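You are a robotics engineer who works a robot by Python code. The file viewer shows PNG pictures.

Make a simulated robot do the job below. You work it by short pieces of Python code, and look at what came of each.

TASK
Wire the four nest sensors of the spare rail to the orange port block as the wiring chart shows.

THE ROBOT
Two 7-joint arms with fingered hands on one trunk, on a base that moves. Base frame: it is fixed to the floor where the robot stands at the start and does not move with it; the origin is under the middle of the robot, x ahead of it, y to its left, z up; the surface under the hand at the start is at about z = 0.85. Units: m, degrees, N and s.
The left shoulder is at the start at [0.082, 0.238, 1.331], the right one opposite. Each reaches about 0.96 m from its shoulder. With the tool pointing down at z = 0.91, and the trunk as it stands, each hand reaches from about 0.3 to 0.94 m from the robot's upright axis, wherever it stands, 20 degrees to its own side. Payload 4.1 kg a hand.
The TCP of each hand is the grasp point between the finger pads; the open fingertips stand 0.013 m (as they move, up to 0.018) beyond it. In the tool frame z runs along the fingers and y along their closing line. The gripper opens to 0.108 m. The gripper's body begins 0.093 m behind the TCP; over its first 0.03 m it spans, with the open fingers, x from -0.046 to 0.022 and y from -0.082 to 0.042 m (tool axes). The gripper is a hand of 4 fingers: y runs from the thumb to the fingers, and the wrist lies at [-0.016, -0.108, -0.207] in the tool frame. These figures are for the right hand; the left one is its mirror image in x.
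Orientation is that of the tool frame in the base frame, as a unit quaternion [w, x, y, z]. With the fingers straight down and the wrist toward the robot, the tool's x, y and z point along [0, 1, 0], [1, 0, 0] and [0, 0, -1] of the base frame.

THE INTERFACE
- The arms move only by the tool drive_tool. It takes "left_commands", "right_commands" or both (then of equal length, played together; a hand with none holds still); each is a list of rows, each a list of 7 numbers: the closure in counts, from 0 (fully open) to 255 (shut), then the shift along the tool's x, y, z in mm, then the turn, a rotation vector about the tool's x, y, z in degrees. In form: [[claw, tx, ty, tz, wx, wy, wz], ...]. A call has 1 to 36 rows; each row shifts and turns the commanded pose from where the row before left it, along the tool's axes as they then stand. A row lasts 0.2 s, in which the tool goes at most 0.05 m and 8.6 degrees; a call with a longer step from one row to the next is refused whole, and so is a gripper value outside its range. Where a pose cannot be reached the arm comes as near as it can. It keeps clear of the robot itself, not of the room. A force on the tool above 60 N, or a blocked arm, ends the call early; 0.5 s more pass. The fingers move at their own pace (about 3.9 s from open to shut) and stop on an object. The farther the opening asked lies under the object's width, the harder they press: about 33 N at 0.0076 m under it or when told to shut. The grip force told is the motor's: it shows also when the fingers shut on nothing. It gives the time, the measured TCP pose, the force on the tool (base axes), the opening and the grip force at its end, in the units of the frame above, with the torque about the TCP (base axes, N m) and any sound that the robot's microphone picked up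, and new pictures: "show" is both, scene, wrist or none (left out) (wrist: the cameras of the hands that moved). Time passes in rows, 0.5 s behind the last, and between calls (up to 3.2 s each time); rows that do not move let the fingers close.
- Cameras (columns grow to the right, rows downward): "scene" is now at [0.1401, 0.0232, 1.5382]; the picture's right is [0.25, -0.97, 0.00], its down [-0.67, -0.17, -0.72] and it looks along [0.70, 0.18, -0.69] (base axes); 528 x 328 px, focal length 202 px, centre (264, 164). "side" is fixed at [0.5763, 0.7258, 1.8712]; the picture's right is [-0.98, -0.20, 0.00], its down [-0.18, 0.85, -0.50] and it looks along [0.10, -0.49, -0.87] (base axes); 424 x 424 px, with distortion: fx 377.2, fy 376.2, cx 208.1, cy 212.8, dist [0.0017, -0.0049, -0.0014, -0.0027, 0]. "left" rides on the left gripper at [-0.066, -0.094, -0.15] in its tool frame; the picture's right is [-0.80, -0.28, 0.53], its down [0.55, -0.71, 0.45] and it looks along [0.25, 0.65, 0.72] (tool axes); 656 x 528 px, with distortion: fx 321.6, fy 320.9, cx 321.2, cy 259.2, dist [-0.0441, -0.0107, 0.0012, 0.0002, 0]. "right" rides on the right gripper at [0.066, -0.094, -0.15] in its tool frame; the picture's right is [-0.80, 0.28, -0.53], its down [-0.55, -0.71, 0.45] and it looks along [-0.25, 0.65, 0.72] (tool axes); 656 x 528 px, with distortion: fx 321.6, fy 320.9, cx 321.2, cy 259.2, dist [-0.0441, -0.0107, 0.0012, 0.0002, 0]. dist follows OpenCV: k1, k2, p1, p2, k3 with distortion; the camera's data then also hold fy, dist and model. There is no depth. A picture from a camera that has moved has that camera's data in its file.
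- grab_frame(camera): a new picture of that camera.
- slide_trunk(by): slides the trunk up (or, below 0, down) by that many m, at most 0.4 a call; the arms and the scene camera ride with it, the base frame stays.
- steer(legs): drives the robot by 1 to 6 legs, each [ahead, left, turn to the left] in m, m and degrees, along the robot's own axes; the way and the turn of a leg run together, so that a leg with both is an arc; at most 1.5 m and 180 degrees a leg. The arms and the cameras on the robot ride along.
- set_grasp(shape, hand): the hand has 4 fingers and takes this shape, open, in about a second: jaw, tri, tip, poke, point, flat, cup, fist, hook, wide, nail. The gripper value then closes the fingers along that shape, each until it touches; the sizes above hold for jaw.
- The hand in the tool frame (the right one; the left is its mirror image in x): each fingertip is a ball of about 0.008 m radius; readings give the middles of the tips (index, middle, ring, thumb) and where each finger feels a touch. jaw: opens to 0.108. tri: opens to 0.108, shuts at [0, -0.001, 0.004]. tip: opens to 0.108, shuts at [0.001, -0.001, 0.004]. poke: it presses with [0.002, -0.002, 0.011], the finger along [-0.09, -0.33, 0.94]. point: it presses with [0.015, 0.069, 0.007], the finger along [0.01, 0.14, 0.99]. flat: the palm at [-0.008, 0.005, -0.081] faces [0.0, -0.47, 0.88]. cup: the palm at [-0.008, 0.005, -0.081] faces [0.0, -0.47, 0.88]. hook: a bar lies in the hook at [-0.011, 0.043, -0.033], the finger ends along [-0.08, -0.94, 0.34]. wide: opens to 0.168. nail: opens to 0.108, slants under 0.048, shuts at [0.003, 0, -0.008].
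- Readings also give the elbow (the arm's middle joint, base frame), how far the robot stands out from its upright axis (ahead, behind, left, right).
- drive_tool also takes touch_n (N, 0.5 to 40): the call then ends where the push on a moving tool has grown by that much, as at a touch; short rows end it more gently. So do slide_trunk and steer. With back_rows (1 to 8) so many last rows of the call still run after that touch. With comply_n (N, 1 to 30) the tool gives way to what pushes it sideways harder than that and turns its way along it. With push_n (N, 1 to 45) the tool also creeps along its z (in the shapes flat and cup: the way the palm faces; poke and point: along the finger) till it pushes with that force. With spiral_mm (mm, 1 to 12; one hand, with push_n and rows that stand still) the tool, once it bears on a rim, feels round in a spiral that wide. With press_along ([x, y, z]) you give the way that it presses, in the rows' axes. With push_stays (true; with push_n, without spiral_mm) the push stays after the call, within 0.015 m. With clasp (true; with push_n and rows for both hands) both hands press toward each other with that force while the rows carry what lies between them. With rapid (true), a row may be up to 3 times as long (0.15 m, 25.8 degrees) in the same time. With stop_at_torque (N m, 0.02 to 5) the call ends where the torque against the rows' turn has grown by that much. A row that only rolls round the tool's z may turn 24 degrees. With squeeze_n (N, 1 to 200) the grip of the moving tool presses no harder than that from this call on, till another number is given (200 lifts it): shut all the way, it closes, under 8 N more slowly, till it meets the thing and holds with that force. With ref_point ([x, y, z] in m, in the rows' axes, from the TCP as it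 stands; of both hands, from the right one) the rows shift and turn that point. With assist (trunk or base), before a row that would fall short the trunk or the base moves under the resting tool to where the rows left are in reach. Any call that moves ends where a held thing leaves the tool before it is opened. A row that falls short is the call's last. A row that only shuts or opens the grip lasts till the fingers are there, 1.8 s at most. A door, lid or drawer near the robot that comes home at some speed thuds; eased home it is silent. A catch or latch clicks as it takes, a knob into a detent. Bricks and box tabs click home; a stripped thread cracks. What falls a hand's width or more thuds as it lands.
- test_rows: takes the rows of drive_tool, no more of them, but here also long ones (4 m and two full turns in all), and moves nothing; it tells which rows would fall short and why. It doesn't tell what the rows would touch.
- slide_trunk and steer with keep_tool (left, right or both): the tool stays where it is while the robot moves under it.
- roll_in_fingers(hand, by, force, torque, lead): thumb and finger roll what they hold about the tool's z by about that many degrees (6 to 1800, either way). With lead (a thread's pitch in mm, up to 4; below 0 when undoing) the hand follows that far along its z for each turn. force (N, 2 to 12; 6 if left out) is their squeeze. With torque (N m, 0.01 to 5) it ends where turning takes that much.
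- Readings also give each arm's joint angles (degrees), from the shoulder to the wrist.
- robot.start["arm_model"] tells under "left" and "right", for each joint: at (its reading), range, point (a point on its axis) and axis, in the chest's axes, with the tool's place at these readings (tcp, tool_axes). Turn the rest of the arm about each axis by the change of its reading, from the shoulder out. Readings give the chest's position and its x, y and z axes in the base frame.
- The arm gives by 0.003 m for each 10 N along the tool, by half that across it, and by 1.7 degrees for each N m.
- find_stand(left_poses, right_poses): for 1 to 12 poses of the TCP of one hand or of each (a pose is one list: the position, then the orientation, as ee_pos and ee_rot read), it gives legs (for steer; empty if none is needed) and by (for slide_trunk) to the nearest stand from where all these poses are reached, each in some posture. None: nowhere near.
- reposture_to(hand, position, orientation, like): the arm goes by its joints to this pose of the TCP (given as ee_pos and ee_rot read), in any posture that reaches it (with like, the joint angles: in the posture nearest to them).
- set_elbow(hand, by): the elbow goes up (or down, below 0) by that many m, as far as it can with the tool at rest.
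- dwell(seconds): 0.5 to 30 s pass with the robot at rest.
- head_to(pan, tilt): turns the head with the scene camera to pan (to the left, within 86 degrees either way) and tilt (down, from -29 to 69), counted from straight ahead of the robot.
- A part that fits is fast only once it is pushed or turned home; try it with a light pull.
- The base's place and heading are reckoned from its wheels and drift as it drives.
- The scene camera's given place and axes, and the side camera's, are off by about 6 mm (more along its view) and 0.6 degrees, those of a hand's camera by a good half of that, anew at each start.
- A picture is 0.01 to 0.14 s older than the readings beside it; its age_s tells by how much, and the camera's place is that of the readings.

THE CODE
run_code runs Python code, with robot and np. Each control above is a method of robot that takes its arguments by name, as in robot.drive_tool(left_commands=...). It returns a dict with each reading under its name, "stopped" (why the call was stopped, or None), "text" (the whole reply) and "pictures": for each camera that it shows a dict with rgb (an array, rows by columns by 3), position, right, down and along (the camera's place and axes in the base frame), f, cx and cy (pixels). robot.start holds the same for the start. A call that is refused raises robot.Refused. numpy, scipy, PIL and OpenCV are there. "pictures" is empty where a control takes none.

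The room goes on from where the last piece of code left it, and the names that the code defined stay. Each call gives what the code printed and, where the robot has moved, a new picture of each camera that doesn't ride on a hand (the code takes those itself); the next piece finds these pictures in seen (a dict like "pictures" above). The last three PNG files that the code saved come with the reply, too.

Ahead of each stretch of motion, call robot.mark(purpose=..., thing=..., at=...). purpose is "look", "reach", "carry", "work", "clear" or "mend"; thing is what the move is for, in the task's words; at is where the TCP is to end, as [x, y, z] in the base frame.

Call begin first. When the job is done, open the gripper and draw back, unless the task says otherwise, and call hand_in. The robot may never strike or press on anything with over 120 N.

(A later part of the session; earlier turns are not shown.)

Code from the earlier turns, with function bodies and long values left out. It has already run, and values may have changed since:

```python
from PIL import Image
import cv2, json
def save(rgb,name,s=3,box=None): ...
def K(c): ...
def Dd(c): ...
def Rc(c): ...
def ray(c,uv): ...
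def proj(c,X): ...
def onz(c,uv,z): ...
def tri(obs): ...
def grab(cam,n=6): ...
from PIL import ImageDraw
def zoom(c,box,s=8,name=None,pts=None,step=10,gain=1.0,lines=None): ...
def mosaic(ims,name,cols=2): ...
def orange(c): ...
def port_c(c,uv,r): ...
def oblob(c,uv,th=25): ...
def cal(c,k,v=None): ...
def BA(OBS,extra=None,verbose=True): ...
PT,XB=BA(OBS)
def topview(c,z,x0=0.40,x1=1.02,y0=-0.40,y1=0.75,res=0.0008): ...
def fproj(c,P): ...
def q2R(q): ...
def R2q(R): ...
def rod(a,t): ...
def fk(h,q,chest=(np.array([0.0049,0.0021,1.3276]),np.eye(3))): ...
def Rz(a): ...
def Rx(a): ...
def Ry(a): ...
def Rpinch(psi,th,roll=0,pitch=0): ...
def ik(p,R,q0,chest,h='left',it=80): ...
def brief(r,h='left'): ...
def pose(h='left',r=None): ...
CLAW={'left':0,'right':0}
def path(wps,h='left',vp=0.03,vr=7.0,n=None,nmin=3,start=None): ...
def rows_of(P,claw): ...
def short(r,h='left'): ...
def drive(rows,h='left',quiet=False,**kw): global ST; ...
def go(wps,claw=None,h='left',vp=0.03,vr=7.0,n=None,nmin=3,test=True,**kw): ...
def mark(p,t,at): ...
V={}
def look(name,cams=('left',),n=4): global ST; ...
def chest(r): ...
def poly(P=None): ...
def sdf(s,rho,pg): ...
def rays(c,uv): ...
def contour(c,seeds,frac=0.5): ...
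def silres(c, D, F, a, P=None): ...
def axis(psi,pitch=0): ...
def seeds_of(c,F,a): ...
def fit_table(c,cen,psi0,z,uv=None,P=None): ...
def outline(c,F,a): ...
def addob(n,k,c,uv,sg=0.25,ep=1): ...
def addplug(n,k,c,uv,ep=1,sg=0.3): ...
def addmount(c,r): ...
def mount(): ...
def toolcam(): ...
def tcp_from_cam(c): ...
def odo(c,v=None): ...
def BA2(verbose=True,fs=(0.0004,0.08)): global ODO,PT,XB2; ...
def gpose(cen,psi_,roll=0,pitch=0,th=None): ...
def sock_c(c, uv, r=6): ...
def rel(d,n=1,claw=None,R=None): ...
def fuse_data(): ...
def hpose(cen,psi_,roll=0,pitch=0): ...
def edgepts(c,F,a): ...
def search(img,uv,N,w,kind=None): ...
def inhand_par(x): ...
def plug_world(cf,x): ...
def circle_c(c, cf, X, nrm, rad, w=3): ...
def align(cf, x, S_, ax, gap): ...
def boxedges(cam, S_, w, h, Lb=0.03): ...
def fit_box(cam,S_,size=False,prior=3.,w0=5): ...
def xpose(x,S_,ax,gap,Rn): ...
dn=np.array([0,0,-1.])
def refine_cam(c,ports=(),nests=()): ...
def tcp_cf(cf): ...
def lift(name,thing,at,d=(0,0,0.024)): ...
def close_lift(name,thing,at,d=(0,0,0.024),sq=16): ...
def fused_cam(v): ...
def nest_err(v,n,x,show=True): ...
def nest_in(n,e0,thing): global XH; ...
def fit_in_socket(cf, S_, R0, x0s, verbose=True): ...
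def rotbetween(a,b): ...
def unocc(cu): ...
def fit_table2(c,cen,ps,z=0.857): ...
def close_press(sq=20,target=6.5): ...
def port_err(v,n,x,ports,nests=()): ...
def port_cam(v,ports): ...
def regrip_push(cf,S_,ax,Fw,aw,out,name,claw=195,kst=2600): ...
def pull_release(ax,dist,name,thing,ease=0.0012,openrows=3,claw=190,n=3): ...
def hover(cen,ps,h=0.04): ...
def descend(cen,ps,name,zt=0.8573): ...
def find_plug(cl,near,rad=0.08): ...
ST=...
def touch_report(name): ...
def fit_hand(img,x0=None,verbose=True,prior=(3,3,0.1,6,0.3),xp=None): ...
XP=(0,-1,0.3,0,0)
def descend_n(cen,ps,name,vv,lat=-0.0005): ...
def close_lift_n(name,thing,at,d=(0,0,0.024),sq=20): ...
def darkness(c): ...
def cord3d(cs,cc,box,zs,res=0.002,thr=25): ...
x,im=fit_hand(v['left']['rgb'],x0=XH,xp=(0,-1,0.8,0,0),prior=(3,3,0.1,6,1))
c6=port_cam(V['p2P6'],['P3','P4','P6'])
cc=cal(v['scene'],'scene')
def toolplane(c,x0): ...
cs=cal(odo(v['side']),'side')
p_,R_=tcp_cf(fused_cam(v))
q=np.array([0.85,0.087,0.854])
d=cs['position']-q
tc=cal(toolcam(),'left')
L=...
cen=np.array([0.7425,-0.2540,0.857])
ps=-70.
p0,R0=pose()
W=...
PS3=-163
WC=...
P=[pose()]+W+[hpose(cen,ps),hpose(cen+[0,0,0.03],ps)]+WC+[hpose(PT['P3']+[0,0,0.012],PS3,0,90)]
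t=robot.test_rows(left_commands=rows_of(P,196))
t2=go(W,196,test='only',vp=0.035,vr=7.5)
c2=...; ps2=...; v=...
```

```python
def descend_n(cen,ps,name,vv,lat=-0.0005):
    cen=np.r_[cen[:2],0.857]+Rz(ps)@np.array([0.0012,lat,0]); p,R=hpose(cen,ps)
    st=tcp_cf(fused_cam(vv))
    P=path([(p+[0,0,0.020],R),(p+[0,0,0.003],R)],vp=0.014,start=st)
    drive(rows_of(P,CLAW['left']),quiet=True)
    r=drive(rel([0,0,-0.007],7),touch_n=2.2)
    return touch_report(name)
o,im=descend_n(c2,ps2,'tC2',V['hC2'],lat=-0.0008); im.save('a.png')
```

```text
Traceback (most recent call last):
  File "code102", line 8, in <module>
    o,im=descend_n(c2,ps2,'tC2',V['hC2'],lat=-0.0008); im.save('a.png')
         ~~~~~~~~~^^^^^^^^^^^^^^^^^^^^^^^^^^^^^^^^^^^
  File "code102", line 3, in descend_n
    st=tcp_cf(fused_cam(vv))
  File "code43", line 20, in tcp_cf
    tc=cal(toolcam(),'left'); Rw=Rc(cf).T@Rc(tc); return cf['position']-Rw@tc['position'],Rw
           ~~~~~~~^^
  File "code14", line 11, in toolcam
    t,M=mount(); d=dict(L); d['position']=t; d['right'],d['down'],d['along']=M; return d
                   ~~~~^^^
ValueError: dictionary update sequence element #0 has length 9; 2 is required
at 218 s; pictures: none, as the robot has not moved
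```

```python
L=dict(V['hC2']['left'])
import dis,types
used={}
def gl(co):
    s={i.argval for i in dis.get_instructions(co) if i.opname=='LOAD_GLOBAL'}
    for k in co.co_consts:
        if isinstance(k,types.CodeType): s|=gl(k)
    return s
todo=[touch_report,fit_hand,port_err,nest_err,nest_in,fit_table,fit_table2,pull_release,regrip_push,go,look,xpose,hover,topview,odo,descend_n,close_lift_n]; seen_=set()
while todo:
    f_=todo.pop()
    if f_ in seen_: continue
    seen_.add(f_)
    for k in gl(f_.__code__):
        if k in globals():
            g_=globals()[k]
            if isinstance(g_,types.FunctionType) and g_.__globals__ is globals(): todo.append(g_)
            elif not isinstance(g_,(types.ModuleType,type,types.FunctionType)): used.setdefault(k,[]).append(f_.__name__)
for k,u_ in used.items(): print(k,type(globals()[k]).__name__,str(globals()[k])[:70].replace('\n',' '),u_[:4])
print(fit_hand(V['lD1']['left']['rgb'],xp=XP)[0])
```

```text
XP tuple (0, -1, 0.3, 0, 0) ['close_lift_n']
ST dict {'stopped': None, 'text': "t: 217.8\nleft_ee_pos: [0.7274, -0.2619, 0. ['close_lift_n', 'pose', 'look', 'touch_report']
MOUNTS list [(array([-0.0664, -0.0939, -0.1516]), array([[-0.7963, -0.2845,  0.533 ['addmount', 'mount']
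robot Robot <__main__.Robot object at 0x7f7df01b8980> ['look', 'drive', 'mark', 'go']
V dict {'hB1': {'left': {'position': array([0.717 , 0.1589, 1.0988]), 'right' ['look']
CLAW dict {'left': 203.0, 'right': 0} ['rel', 'drive', 'descend_n', 'go']
LOG list [{'stopped': None, 'text': "t: 14.7\nleft_ee_pos: [0.8061, 0.1222, 0.9 ['drive']
PROF dict {'rb': 6.75, 's1': -20.0, 's2': -24.5, 'r2': 4.3, 's3': -34.6, 'r3': 2 ['edgepts', 'outline', 'poly']
GP ndarray [-0.0018 -0.0004 -0.0048] ['inhand_par', 'hpose', 'touch_report']
A0T ndarray [[-0.9264 -0.03   -0.3753]  [-0.039   0.9991  0.0165]  [ 0.3744  0.03  ['inhand_par']
L dict {'position': array([ 0.6397, -0.3028,  1.0553]), 'right': array([ 0.09 ['toolcam']
CAL dict {'left': array([ 0.0012,  0.0008, -0.001 , -0.0049,  0.0009,  0.0034]) ['cal', 'refine_cam']
G ndarray [[ 0.9996 -0.03    0.0009]  [ 0.03    0.9991 -0.03  ]  [ 0.      0.03  ['hpose']
TH int 22 ['hpose']
INDEX ndarray [[288. 272.]  [310. 266.]  [324. 284.]  [322. 297.]  [310. 303.]  [296 ['unocc']
THUMB ndarray [[280. 312.]  [297. 316.]  [306. 323.]  [313. 333.]  [320. 330.]  [330 ['unocc']
ODO ndarray [-0.0018  0.0035  0.0057] ['odo']
GD ndarray [-0.003  -0.0015 -0.0088] ['regrip_push']
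PT dict {'P1': array([0.6777, 0.2843, 0.8814]), 'P2': array([0.6739, 0.2463, 0 ['nest_in', 'nest_err', 'port_err', 'refine_cam']
XH ndarray [ 1.253  -0.3562  0.8035 -3.4995 -0.1409] ['nest_in']
PSN float64 -5.723760515998 ['nest_in', 'boxedges', 'nest_err']
an ndarray [ 0.995  -0.0997  0.    ] ['nest_in', 'nest_err']
BX dict {'w': 12.77, 'h': 13.0, 'rr': 1.2} ['fit_box', 'boxedges']
in hand (along,left,up mm; yaw,pitch deg) [ 1.08 -0.59  0.32 -0.35 -0.07] score 26.7
[ 1.0802 -0.5906  0.3199 -0.3458 -0.0695]
at 218 s; pictures: none, as the robot has not moved
```

```python
o,im=descend_n(c2,ps2,'tC2',V['hC2'],lat=-0.0008); im.save('a.png')
```

```text
t 221.2 stop stopped in row 7 (left hand): the force on the tool changed by as much as was asked; the commanded pose now lies on the row's line, as far along as the tool got p [ 0.743  -0.2501  0.8515] F [-1.2, 0.0, 0.9] T [0.0, -0.02, 0.02] w 0.0229 g 0.0
   tips [-0.0017, 0.0191, -0.0083] [0.0003, -0.0204, -0.0087] q [52.1, 10.5, -88.6, 86.4, 7.5, -81.9, 134.9] elb [0.57 0.13 1.09] base [0.1659, -0.0644, -5.7] 1.3275
   > left_touch: [-, -, -, [0.0048, -0.0143, -0.0014]]
   > left joints allow a turn about the tool's z of: [360.0, -80.0]
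   > stopped in row 7 (left hand): the force on the tool changed by as much as was asked; the commanded pose now lies on the row's line, as far along as the tool got
tcp [ 0.7426 -0.25    0.8511] ball z [np.float64(0.8599), np.float64(0.8586)] up 0.7253230298296387 plug off (along,left mm, yaw) [-0.5158  0.1643 -0.4205]
at 221 s; pictures: scene, side, a.png
```

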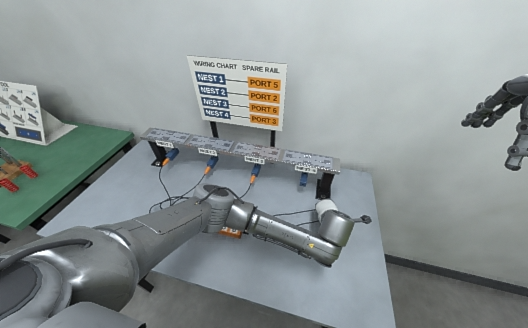

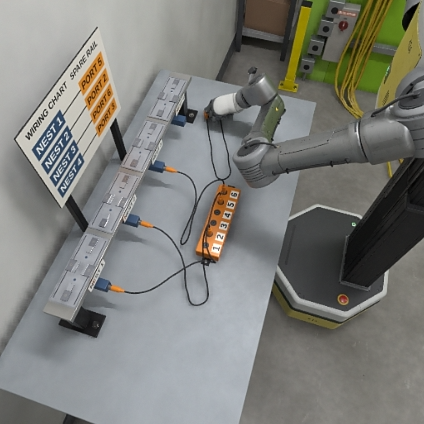

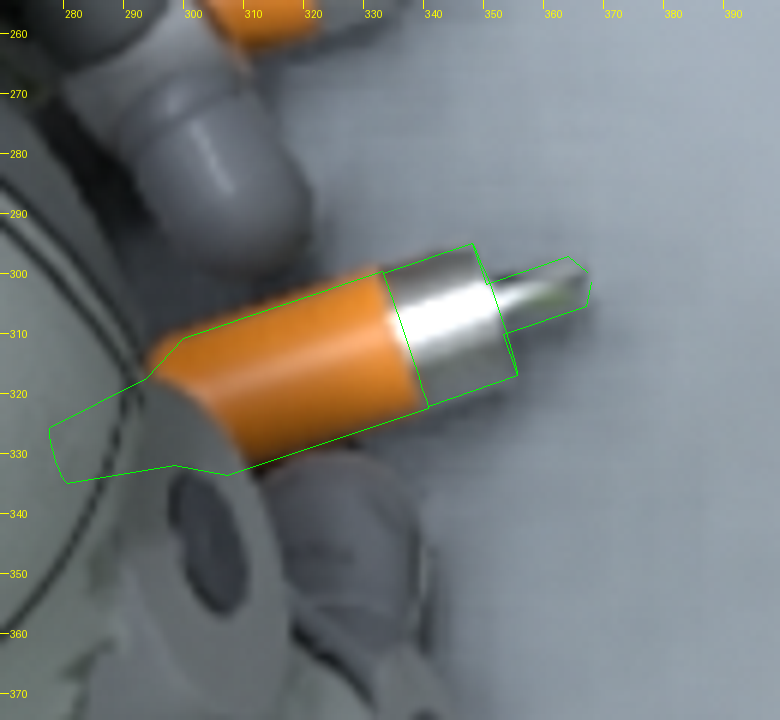

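```python
x=close_lift_n('lC2','plug for port 3',WC[-1][0])
```

```text
t 222.9 stop None p [ 0.743  -0.2502  0.8513] F [0.1, -0.5, -0.5] T [0.0, 0.01, -0.03] w 0.0104 g 19.8
   tips [-0.0038, 0.0127, -0.0078] [-0.0022, -0.0104, -0.0105] q [52.1, 10.5, -88.6, 86.4, 7.5, -81.9, 135.0] elb [0.57 0.13 1.09] base [0.1659, -0.0644, -5.7] 1.3275
   > left_mean force: [-0.04, -0.09, 0.22]
   > left_touch: [[-0.0024, 0.0069, -0.0086], -, -, [-0.0019, -0.0057, -0.0084]]
   > right_mean force: [0.12, -0.08, 0.06]
   > left joints allow a turn about the tool's z of: [360.0, -80.0]
t 224.2 stop None p [ 0.743  -0.2504  0.8806] F [-1.0, 0.3, 0.0] T [-0.04, -0.02, -0.04] w 0.0104 g 19.9
   tips [-0.0038, 0.0127, -0.0078] [-0.0022, -0.0104, -0.0105] q [53.1, 11.6, -86.3, 90.7, 8.7, -85.4, 133.1] elb [0.58 0.13 1.1 ] base [0.1659, -0.0644, -5.7] 1.3275
   > left_touch: [[-0.0018, 0.0065, -0.0081], -, -, [-0.0026, -0.0061, -0.0091]]
   > left joints allow a turn about the tool's z of: [360.0, -80.0]
in hand (along,left,up mm; yaw,pitch deg) [-0.72  1.75  0.31 -0.29 -0.05] score 25.7
at 224 s; pictures: scene, side, a.png
```

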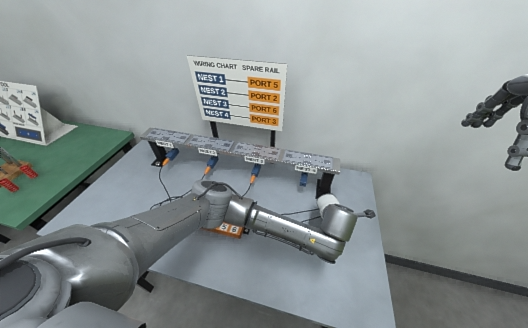

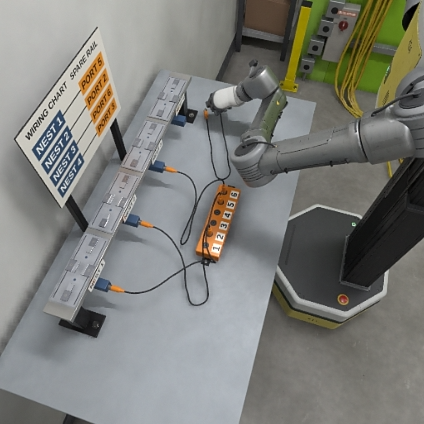

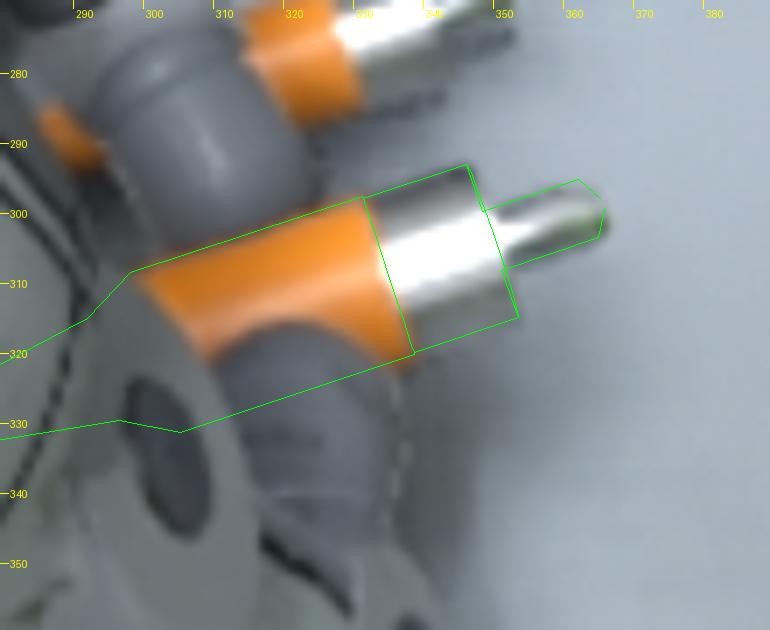

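```python
XP=(0,1,1.8,0,0)
x,im=fit_hand(V['lC2']['left']['rgb'],xp=XP); XH=x.copy()
Rn=hpose(PT['P3'],PS3,0,90)[1]; pe,Re=xpose(XH,PT['P3'],dn,0.011,Rn)
WC=[hpose([0.665,-0.235,0.90],-108,0,5),hpose([0.598,-0.115,0.918],-145,0,32),hpose([0.59,0.05,0.928],-160,0,68),hpose([0.618,0.185,0.928],PS3,0,90),(pe,Re)]
t=go(WC,vp=0.026,vr=6.5,test='only')
if 'every row' in t['text']:
    r=go(WC,vp=0.026,vr=6.5,test=False)
    v=look('pP3',('left','side','scene')); addmount(v['left'],ST)
    x,im=fit_hand(v['left']['rgb'],xp=XP,prior=(3,3,0.1,6,3)); im.save('a.png')
    topview(cal(odo(v['side']),'side'),0.854).save('c.png')
    if r['stopped'] is None: cf,e=port_err(v,'P3',x,['P1','P3','P4'])
```

```text
in hand (along,left,up mm; yaw,pitch deg) [-0.74  0.72  1.81 -0.17 -0.05] score 26.4
test: every row is in reach
left fingertips at the last pose, as now bent (base frame): [[0.672, 0.196, 0.919], [0.623, 0.198, 0.95], [0.621, 0.202, 0.97], [0.664, 0.218, 0.92]] 29
t 231.3 stop None p [0.6765 0.2103 0.9179] F [-0.2, -0.7, 0.1] T [-0.01, -0.04, -0.01] w 0.0104 g 20.0
   tips [-0.0038, 0.0127, -0.0078] [-0.0022, -0.0104, -0.0105] q [46.6, 73.0, -118.3, 113.8, -68.5, -65.7, 69.9] elb [0.47 0.48 1.26] base [0.1659, -0.0644, -5.7] 1.3289
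   > left_touch: [[-0.0019, 0.0073, -0.0084], -, -, [-0.0016, -0.0064, -0.0093]]
   > left joints allow a turn about the tool's z of: [190.0, -210.0]
in hand (along,left,up mm; yaw,pitch deg) [-0.52  0.27  1.81 -1.56 -2.18] score 28.7
cam refine 3 [-0.14 -1.49 -0.73] [ 0.  -0.   0.1  0.2 -0.2 -0.3]
err [-3.19   -1.9513  8.1538] depth -2.61 axis [-0.0453  0.0079 -0.9989] port px res [-0.1002 -0.1458] 0.09981878645343398
at 231 s; pictures: scene, side, a.png, c.png, b.png
```

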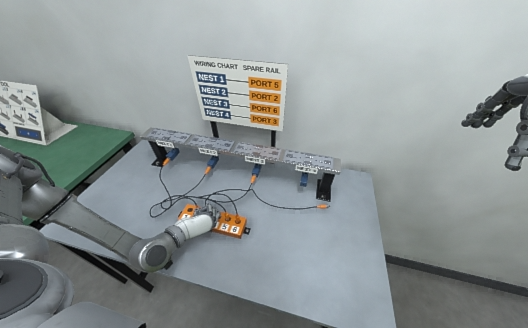

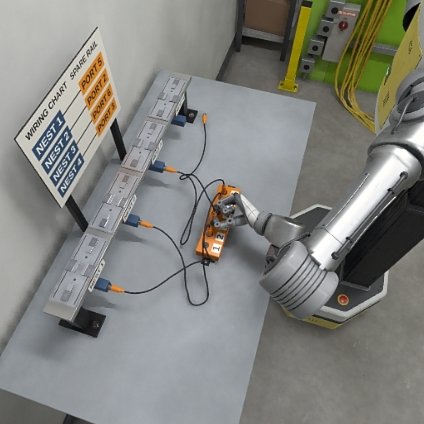

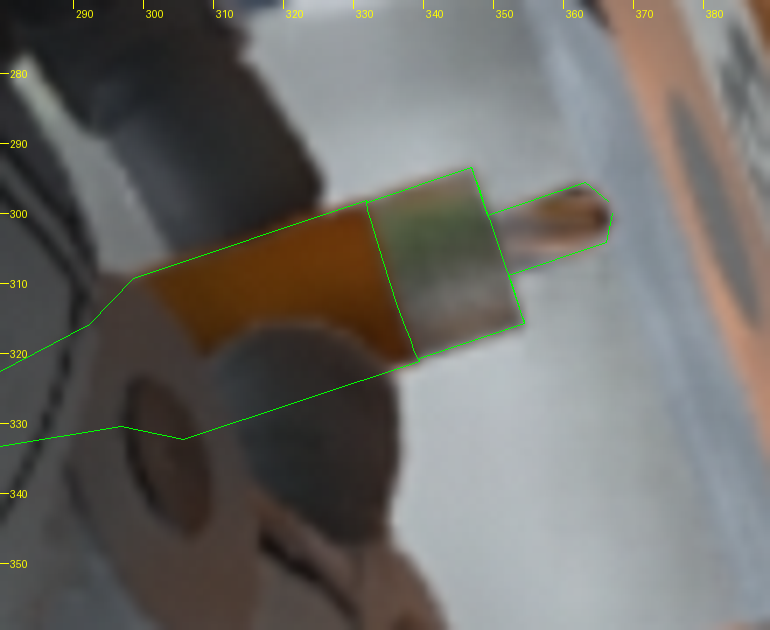

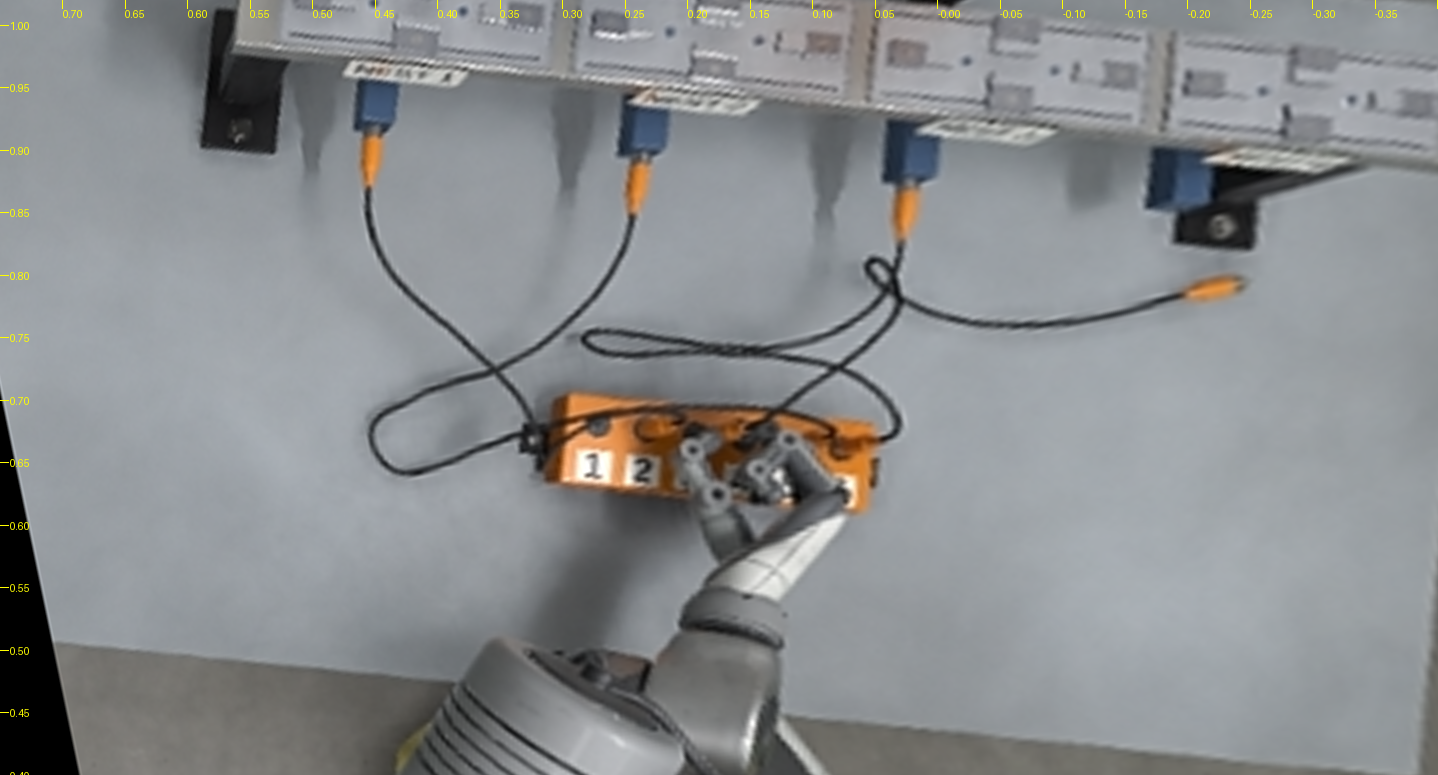

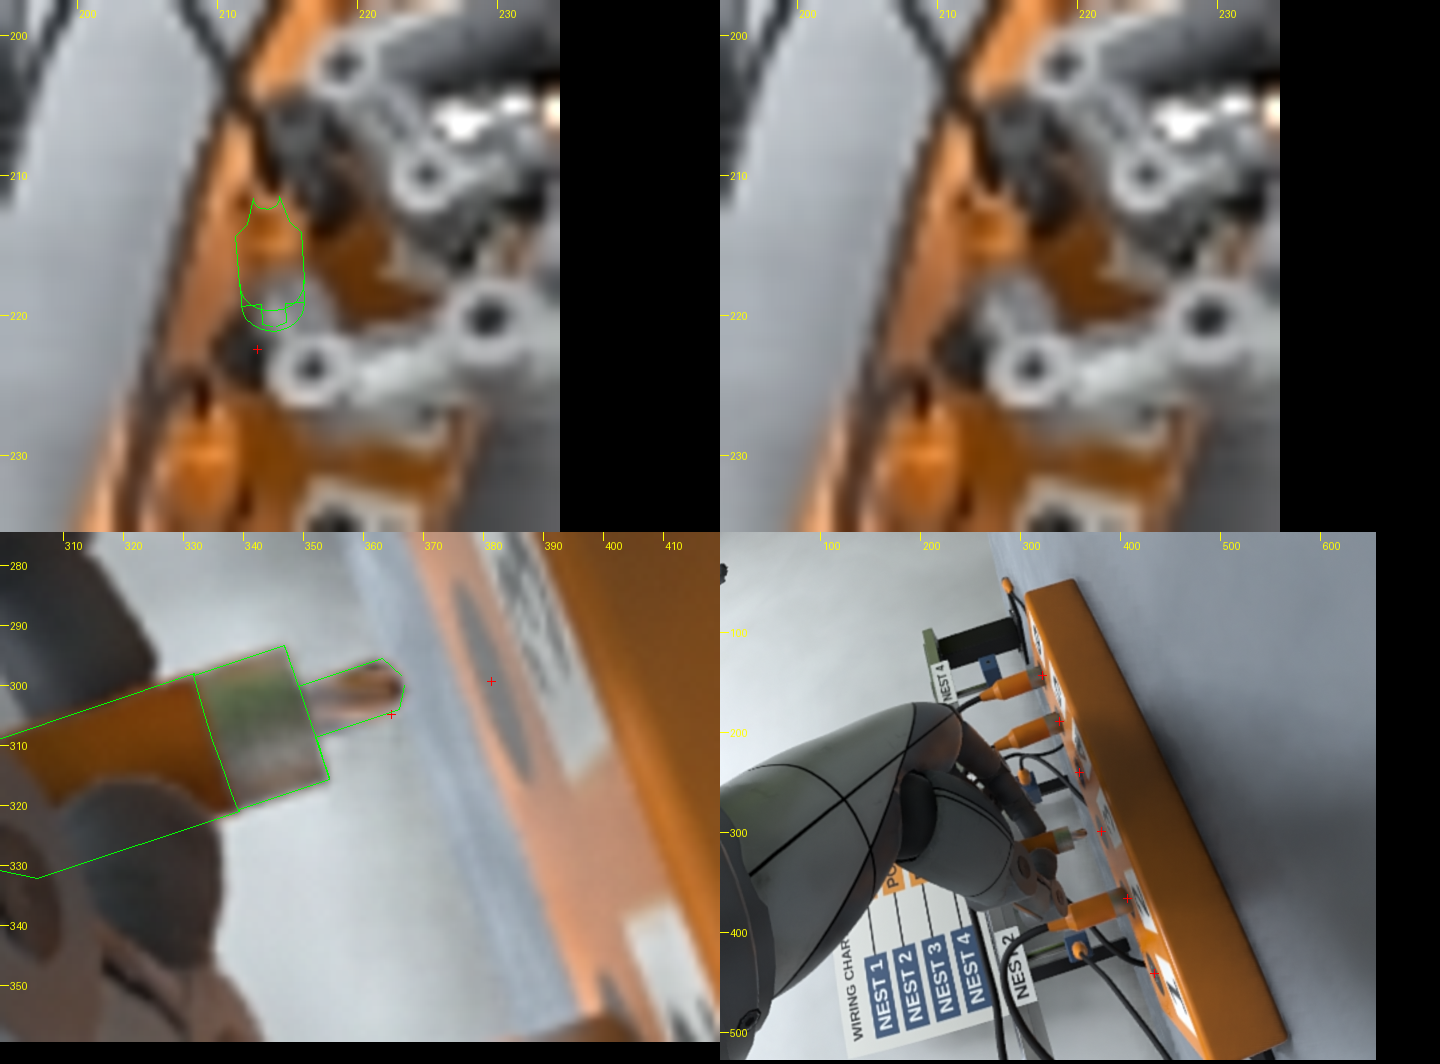

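```python
XH=x.copy()
r=drive(rel([0.0026,0.0019,-0.0045],3))
v=look('qP3',('left','side')); cf,e=port_err(v,'P3',XH,['P1','P3','P4'])
if np.hypot(e[0],e[1])<2:
    mark('work','plug for port 3',pose()[0]+[0,0,-0.013])
    r=drive(rel([-0.6*e[0]/1000,-0.8*e[1]/1000,-0.001],1)+rel([0,0,-(e[2]+7.5)/1000],9),touch_n=5)
    v=look('iP3',('left','side')); 
    x,im=fit_hand(v['left']['rgb'],x0=XH,xp=XP,prior=(3,3,0.1,6,3))
    cf,e=port_err(v,'P3',x,['P1','P4']); zoom(v['left'],(300,275,410,360),9,'a.png',gain=1.6)
```

```text
t 232.4 stop None p [0.678  0.212  0.9134] F [0.5, 0.1, -0.9] T [0.0, 0.02, -0.01] w 0.0104 g 20.0
   tips [-0.0038, 0.0127, -0.0078] [-0.0022, -0.0104, -0.0105] q [47.4, 72.5, -119.4, 112.6, -68.6, -66.0, 71.2] elb [0.47 0.48 1.26] base [0.1659, -0.0644, -5.7] 1.3291
   > left_touch: [[-0.0021, 0.0071, -0.008], -, -, [-0.0017, -0.0053, -0.0085]]
   > left joints allow a turn about the tool's z of: [190.0, -210.0]
cam refine 2 [-0.04 -1.89 -0.3 ] [ 0.   0.1 -0.  -0.2]
err [-0.4278  0.4156  3.6792] depth -0.52 axis [-0.046   0.0076 -0.9989] port px res [-0.0325 -0.0894] 0.09590692075276756
t 234.7 stop stopped in row 9 (left hand): the force on the tool changed by as much as was asked; the commanded pose now lies on the row's line, as far along as the tool got p [0.6801 0.2116 0.9057] F [-0.1, 1.0, -1.1] T [0.01, 0.03, -0.02] w 0.0107 g 20.3
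   tips [-0.0038, 0.0127, -0.0078] [-0.0022, -0.0104, -0.0105] q [46.7, 71.7, -119.1, 111.6, -68.7, -66.0, 71.4] elb [0.47 0.48 1.25] base [0.1659, -0.0644, -5.7] 1.329
   > left_touch: [[-0.0019, 0.0071, -0.0083], -, -, [-0.002, -0.0062, -0.0087]]
   > left joints allow a turn about the tool's z of: [190.0, -210.0]
   > stopped in row 9 (left hand): the force on the tool changed by as much as was asked; the commanded pose now lies on the row's line, as far along as the tool got
in hand (along,left,up mm; yaw,pitch deg) [-0.41  0.25  1.81 -2.18 -3.62] score 27.0
cam refine 1 [-0.04 -0.71  0.37] [-0. -0.]
err [ 1.2232  0.3499 -3.3192] depth 1.09 axis [-0.0753  0.0108 -0.9971] port px res [-1.3582  3.5651] 0.33066720733146304
at 235 s; pictures: scene, side, b.png, a.png
```

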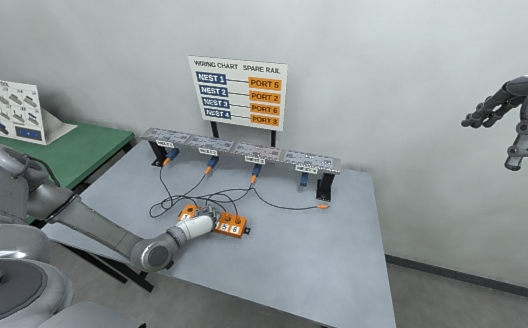

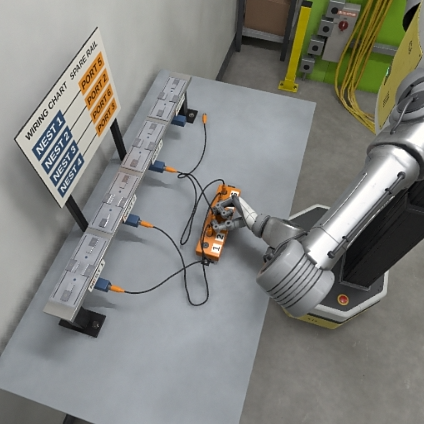

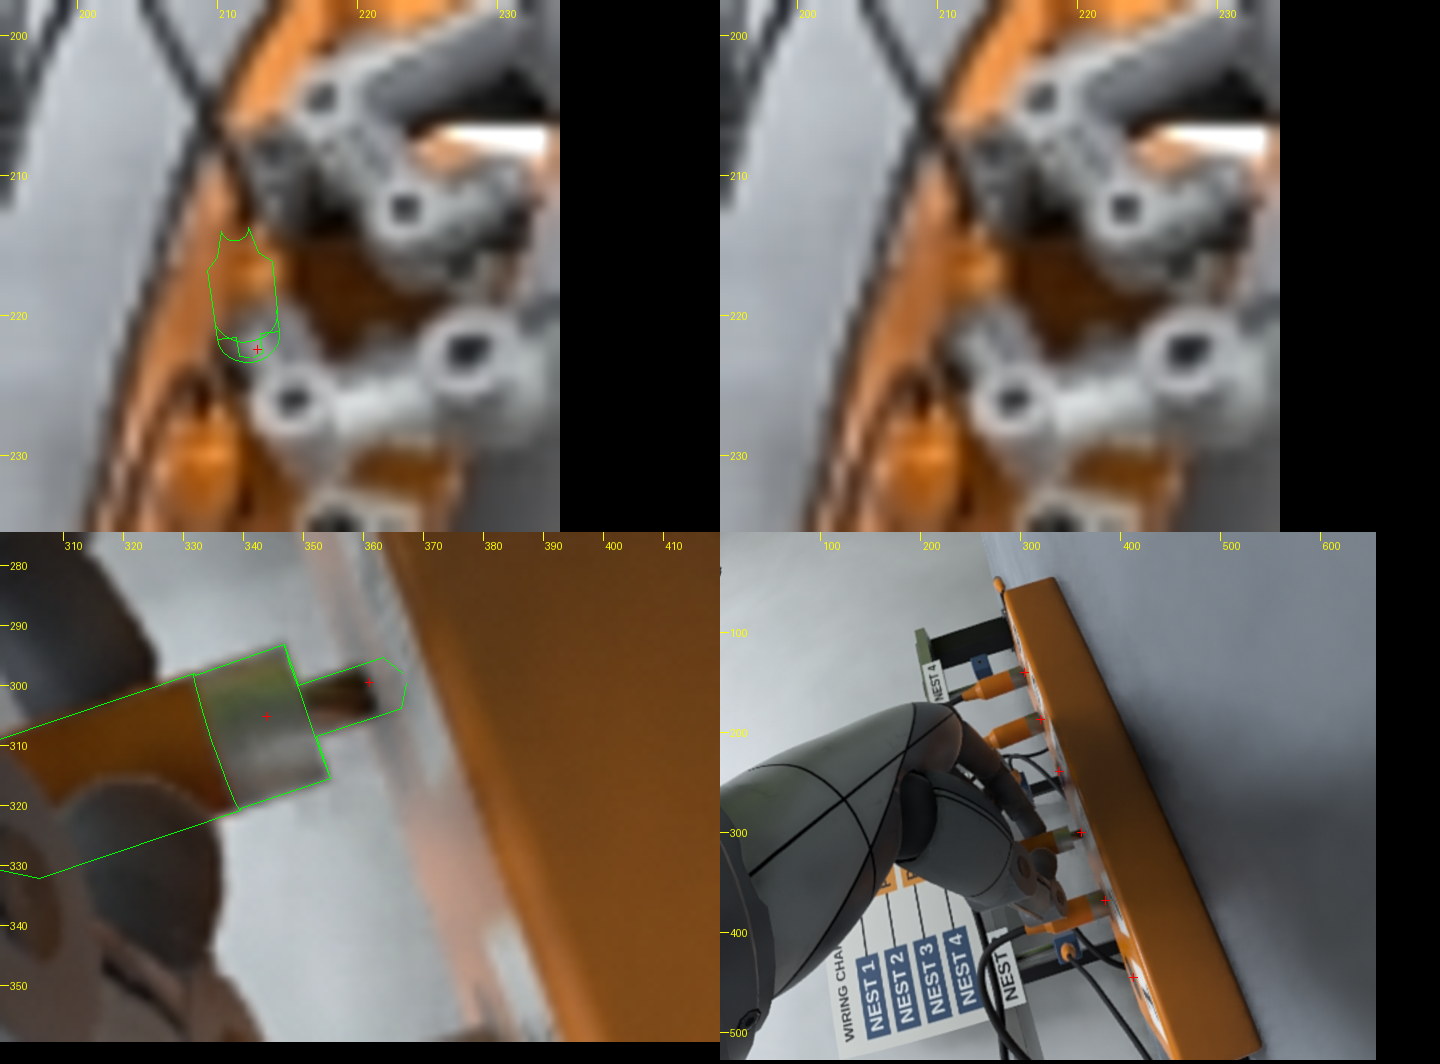

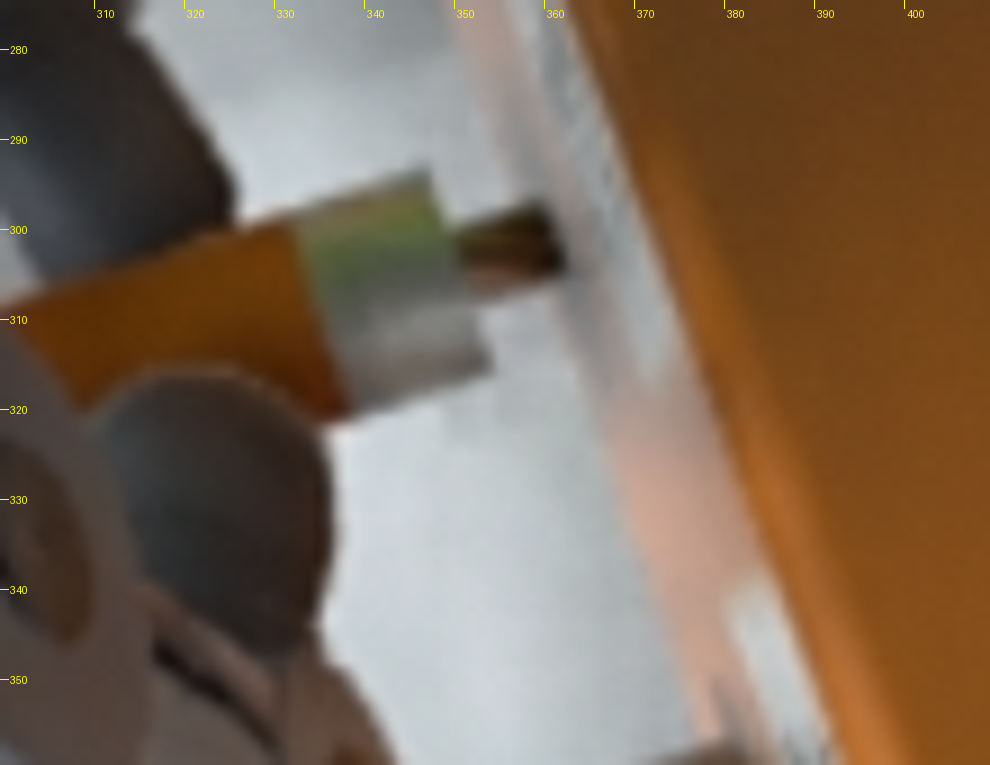

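```python
mark('work','plug for port 3',pose()[0]+[0,0,-0.007])
r=drive(rel([-0.0003,0.0002,-0.0123],9),touch_n=22)
v=look('sP3',('left','side')); zoom(v['left'],(300,275,410,360),9,'a.png',gain=1.6)
```

```text
t 237.0 stop None p [0.6795 0.2112 0.8983] F [-3.7, 1.8, 15.5] T [-0.03, 0.14, 0.0] w 0.0113 g 20.4
   tips [-0.0038, 0.0127, -0.0078] [-0.0023, -0.0126, -0.0108] q [45.8, 70.7, -118.6, 109.8, -69.2, -66.3, 72.3] elb [0.48 0.48 1.25] base [0.1658, -0.0644, -5.7] 1.3281
   > left_touch: [[-0.0017, 0.0072, -0.008], -, -, [-0.0016, -0.006, -0.0091]]
   > left joints allow a turn about the tool's z of: [190.0, -200.0]
   > heard: snap
at 237 s; pictures: scene, side, a.png
```

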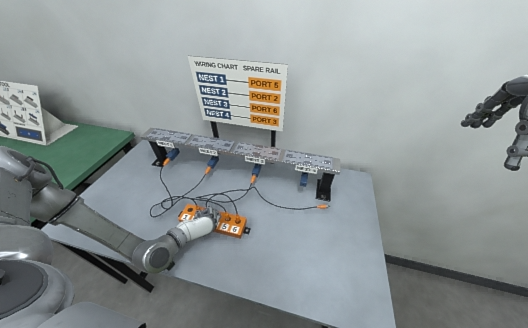

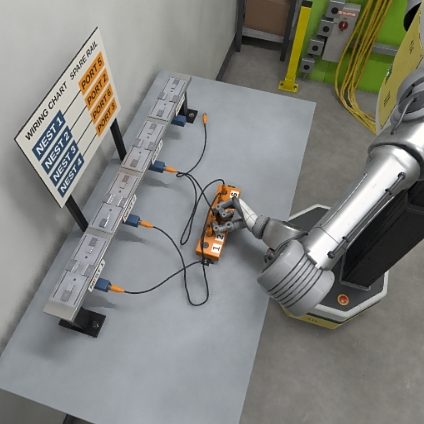

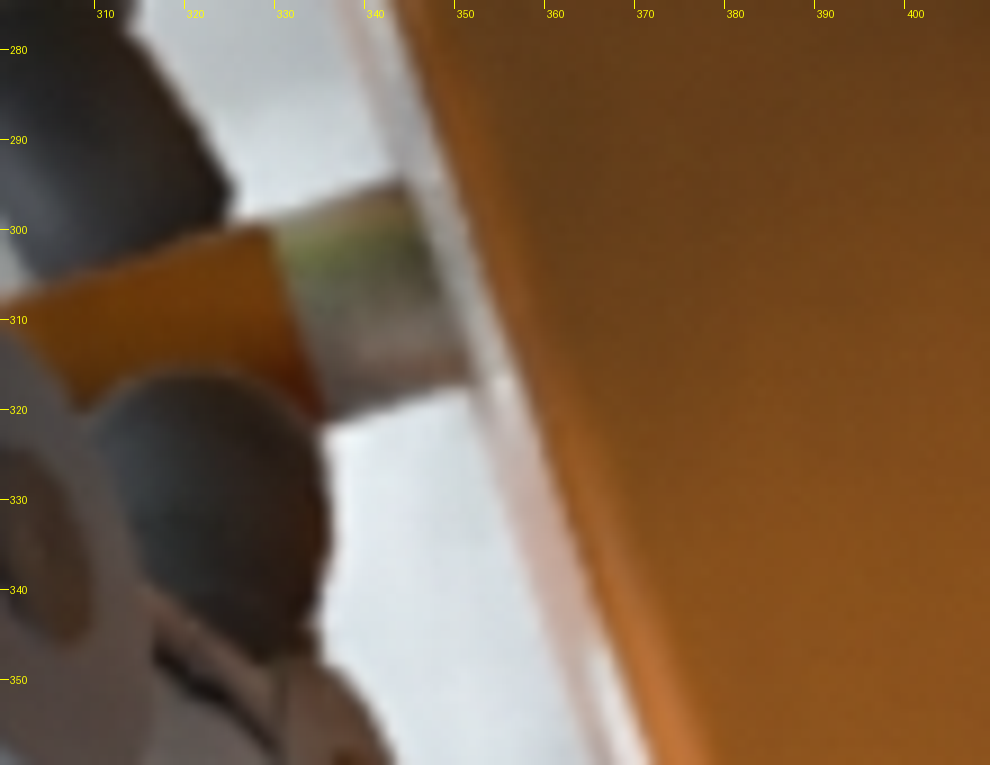

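```python
ok=pull_release(dn,(15.5+3.5)/2650,'uP3','plug in port 3',claw=203,openrows=4); print(ok); short(ST)
save(V['uP3o']['scene']['rgb'],'b.png',6,(140,130,360,260))
```

```text
t 238.6 stop None p [0.6791 0.2097 0.9004] F [-0.6, 0.1, -3.7] T [0.01, -0.02, 0.0] w 0.011 g 19.4
   tips [-0.0038, 0.0127, -0.0078] [-0.0023, -0.0126, -0.0108] q [45.8, 71.1, -118.5, 110.6, -69.1, -66.2, 71.6] elb [0.47 0.48 1.25] base [0.1659, -0.0644, -5.7] 1.3276
   > left_mean force: [-0.75, 0.5, -2.67]
   > left_touch: [[-0.0023, 0.0068, -0.008], -, -, [-0.0017, -0.0062, -0.0091]]
   > right_mean force: [-0.1, -0.19, 0.1]
   > left joints allow a turn about the tool's z of: [190.0, -210.0]
pull 3.7 2.67
True
t 240.1 stop None p [0.6781 0.2108 0.8998] F [-0.2, 0.0, -0.2] T [-0.01, 0.0, -0.02] w 0.0217 g 0.1
   tips [-0.0018, 0.0172, -0.008] [0.0006, -0.0194, -0.0087] q [45.8, 71.1, -118.5, 110.5, -69.1, -66.1, 71.7] elb [0.48 0.48 1.24] base [0.1659, -0.0644, -5.7] 1.3277
   > left_mean force: [-0.15, -0.35, 0.08]
   > right_mean force: [0.06, 0.06, 0.01]
   > left joints allow a turn about the tool's z of: [190.0, -210.0]
at 240 s; pictures: scene, side, a.png, c.png, b.png
```

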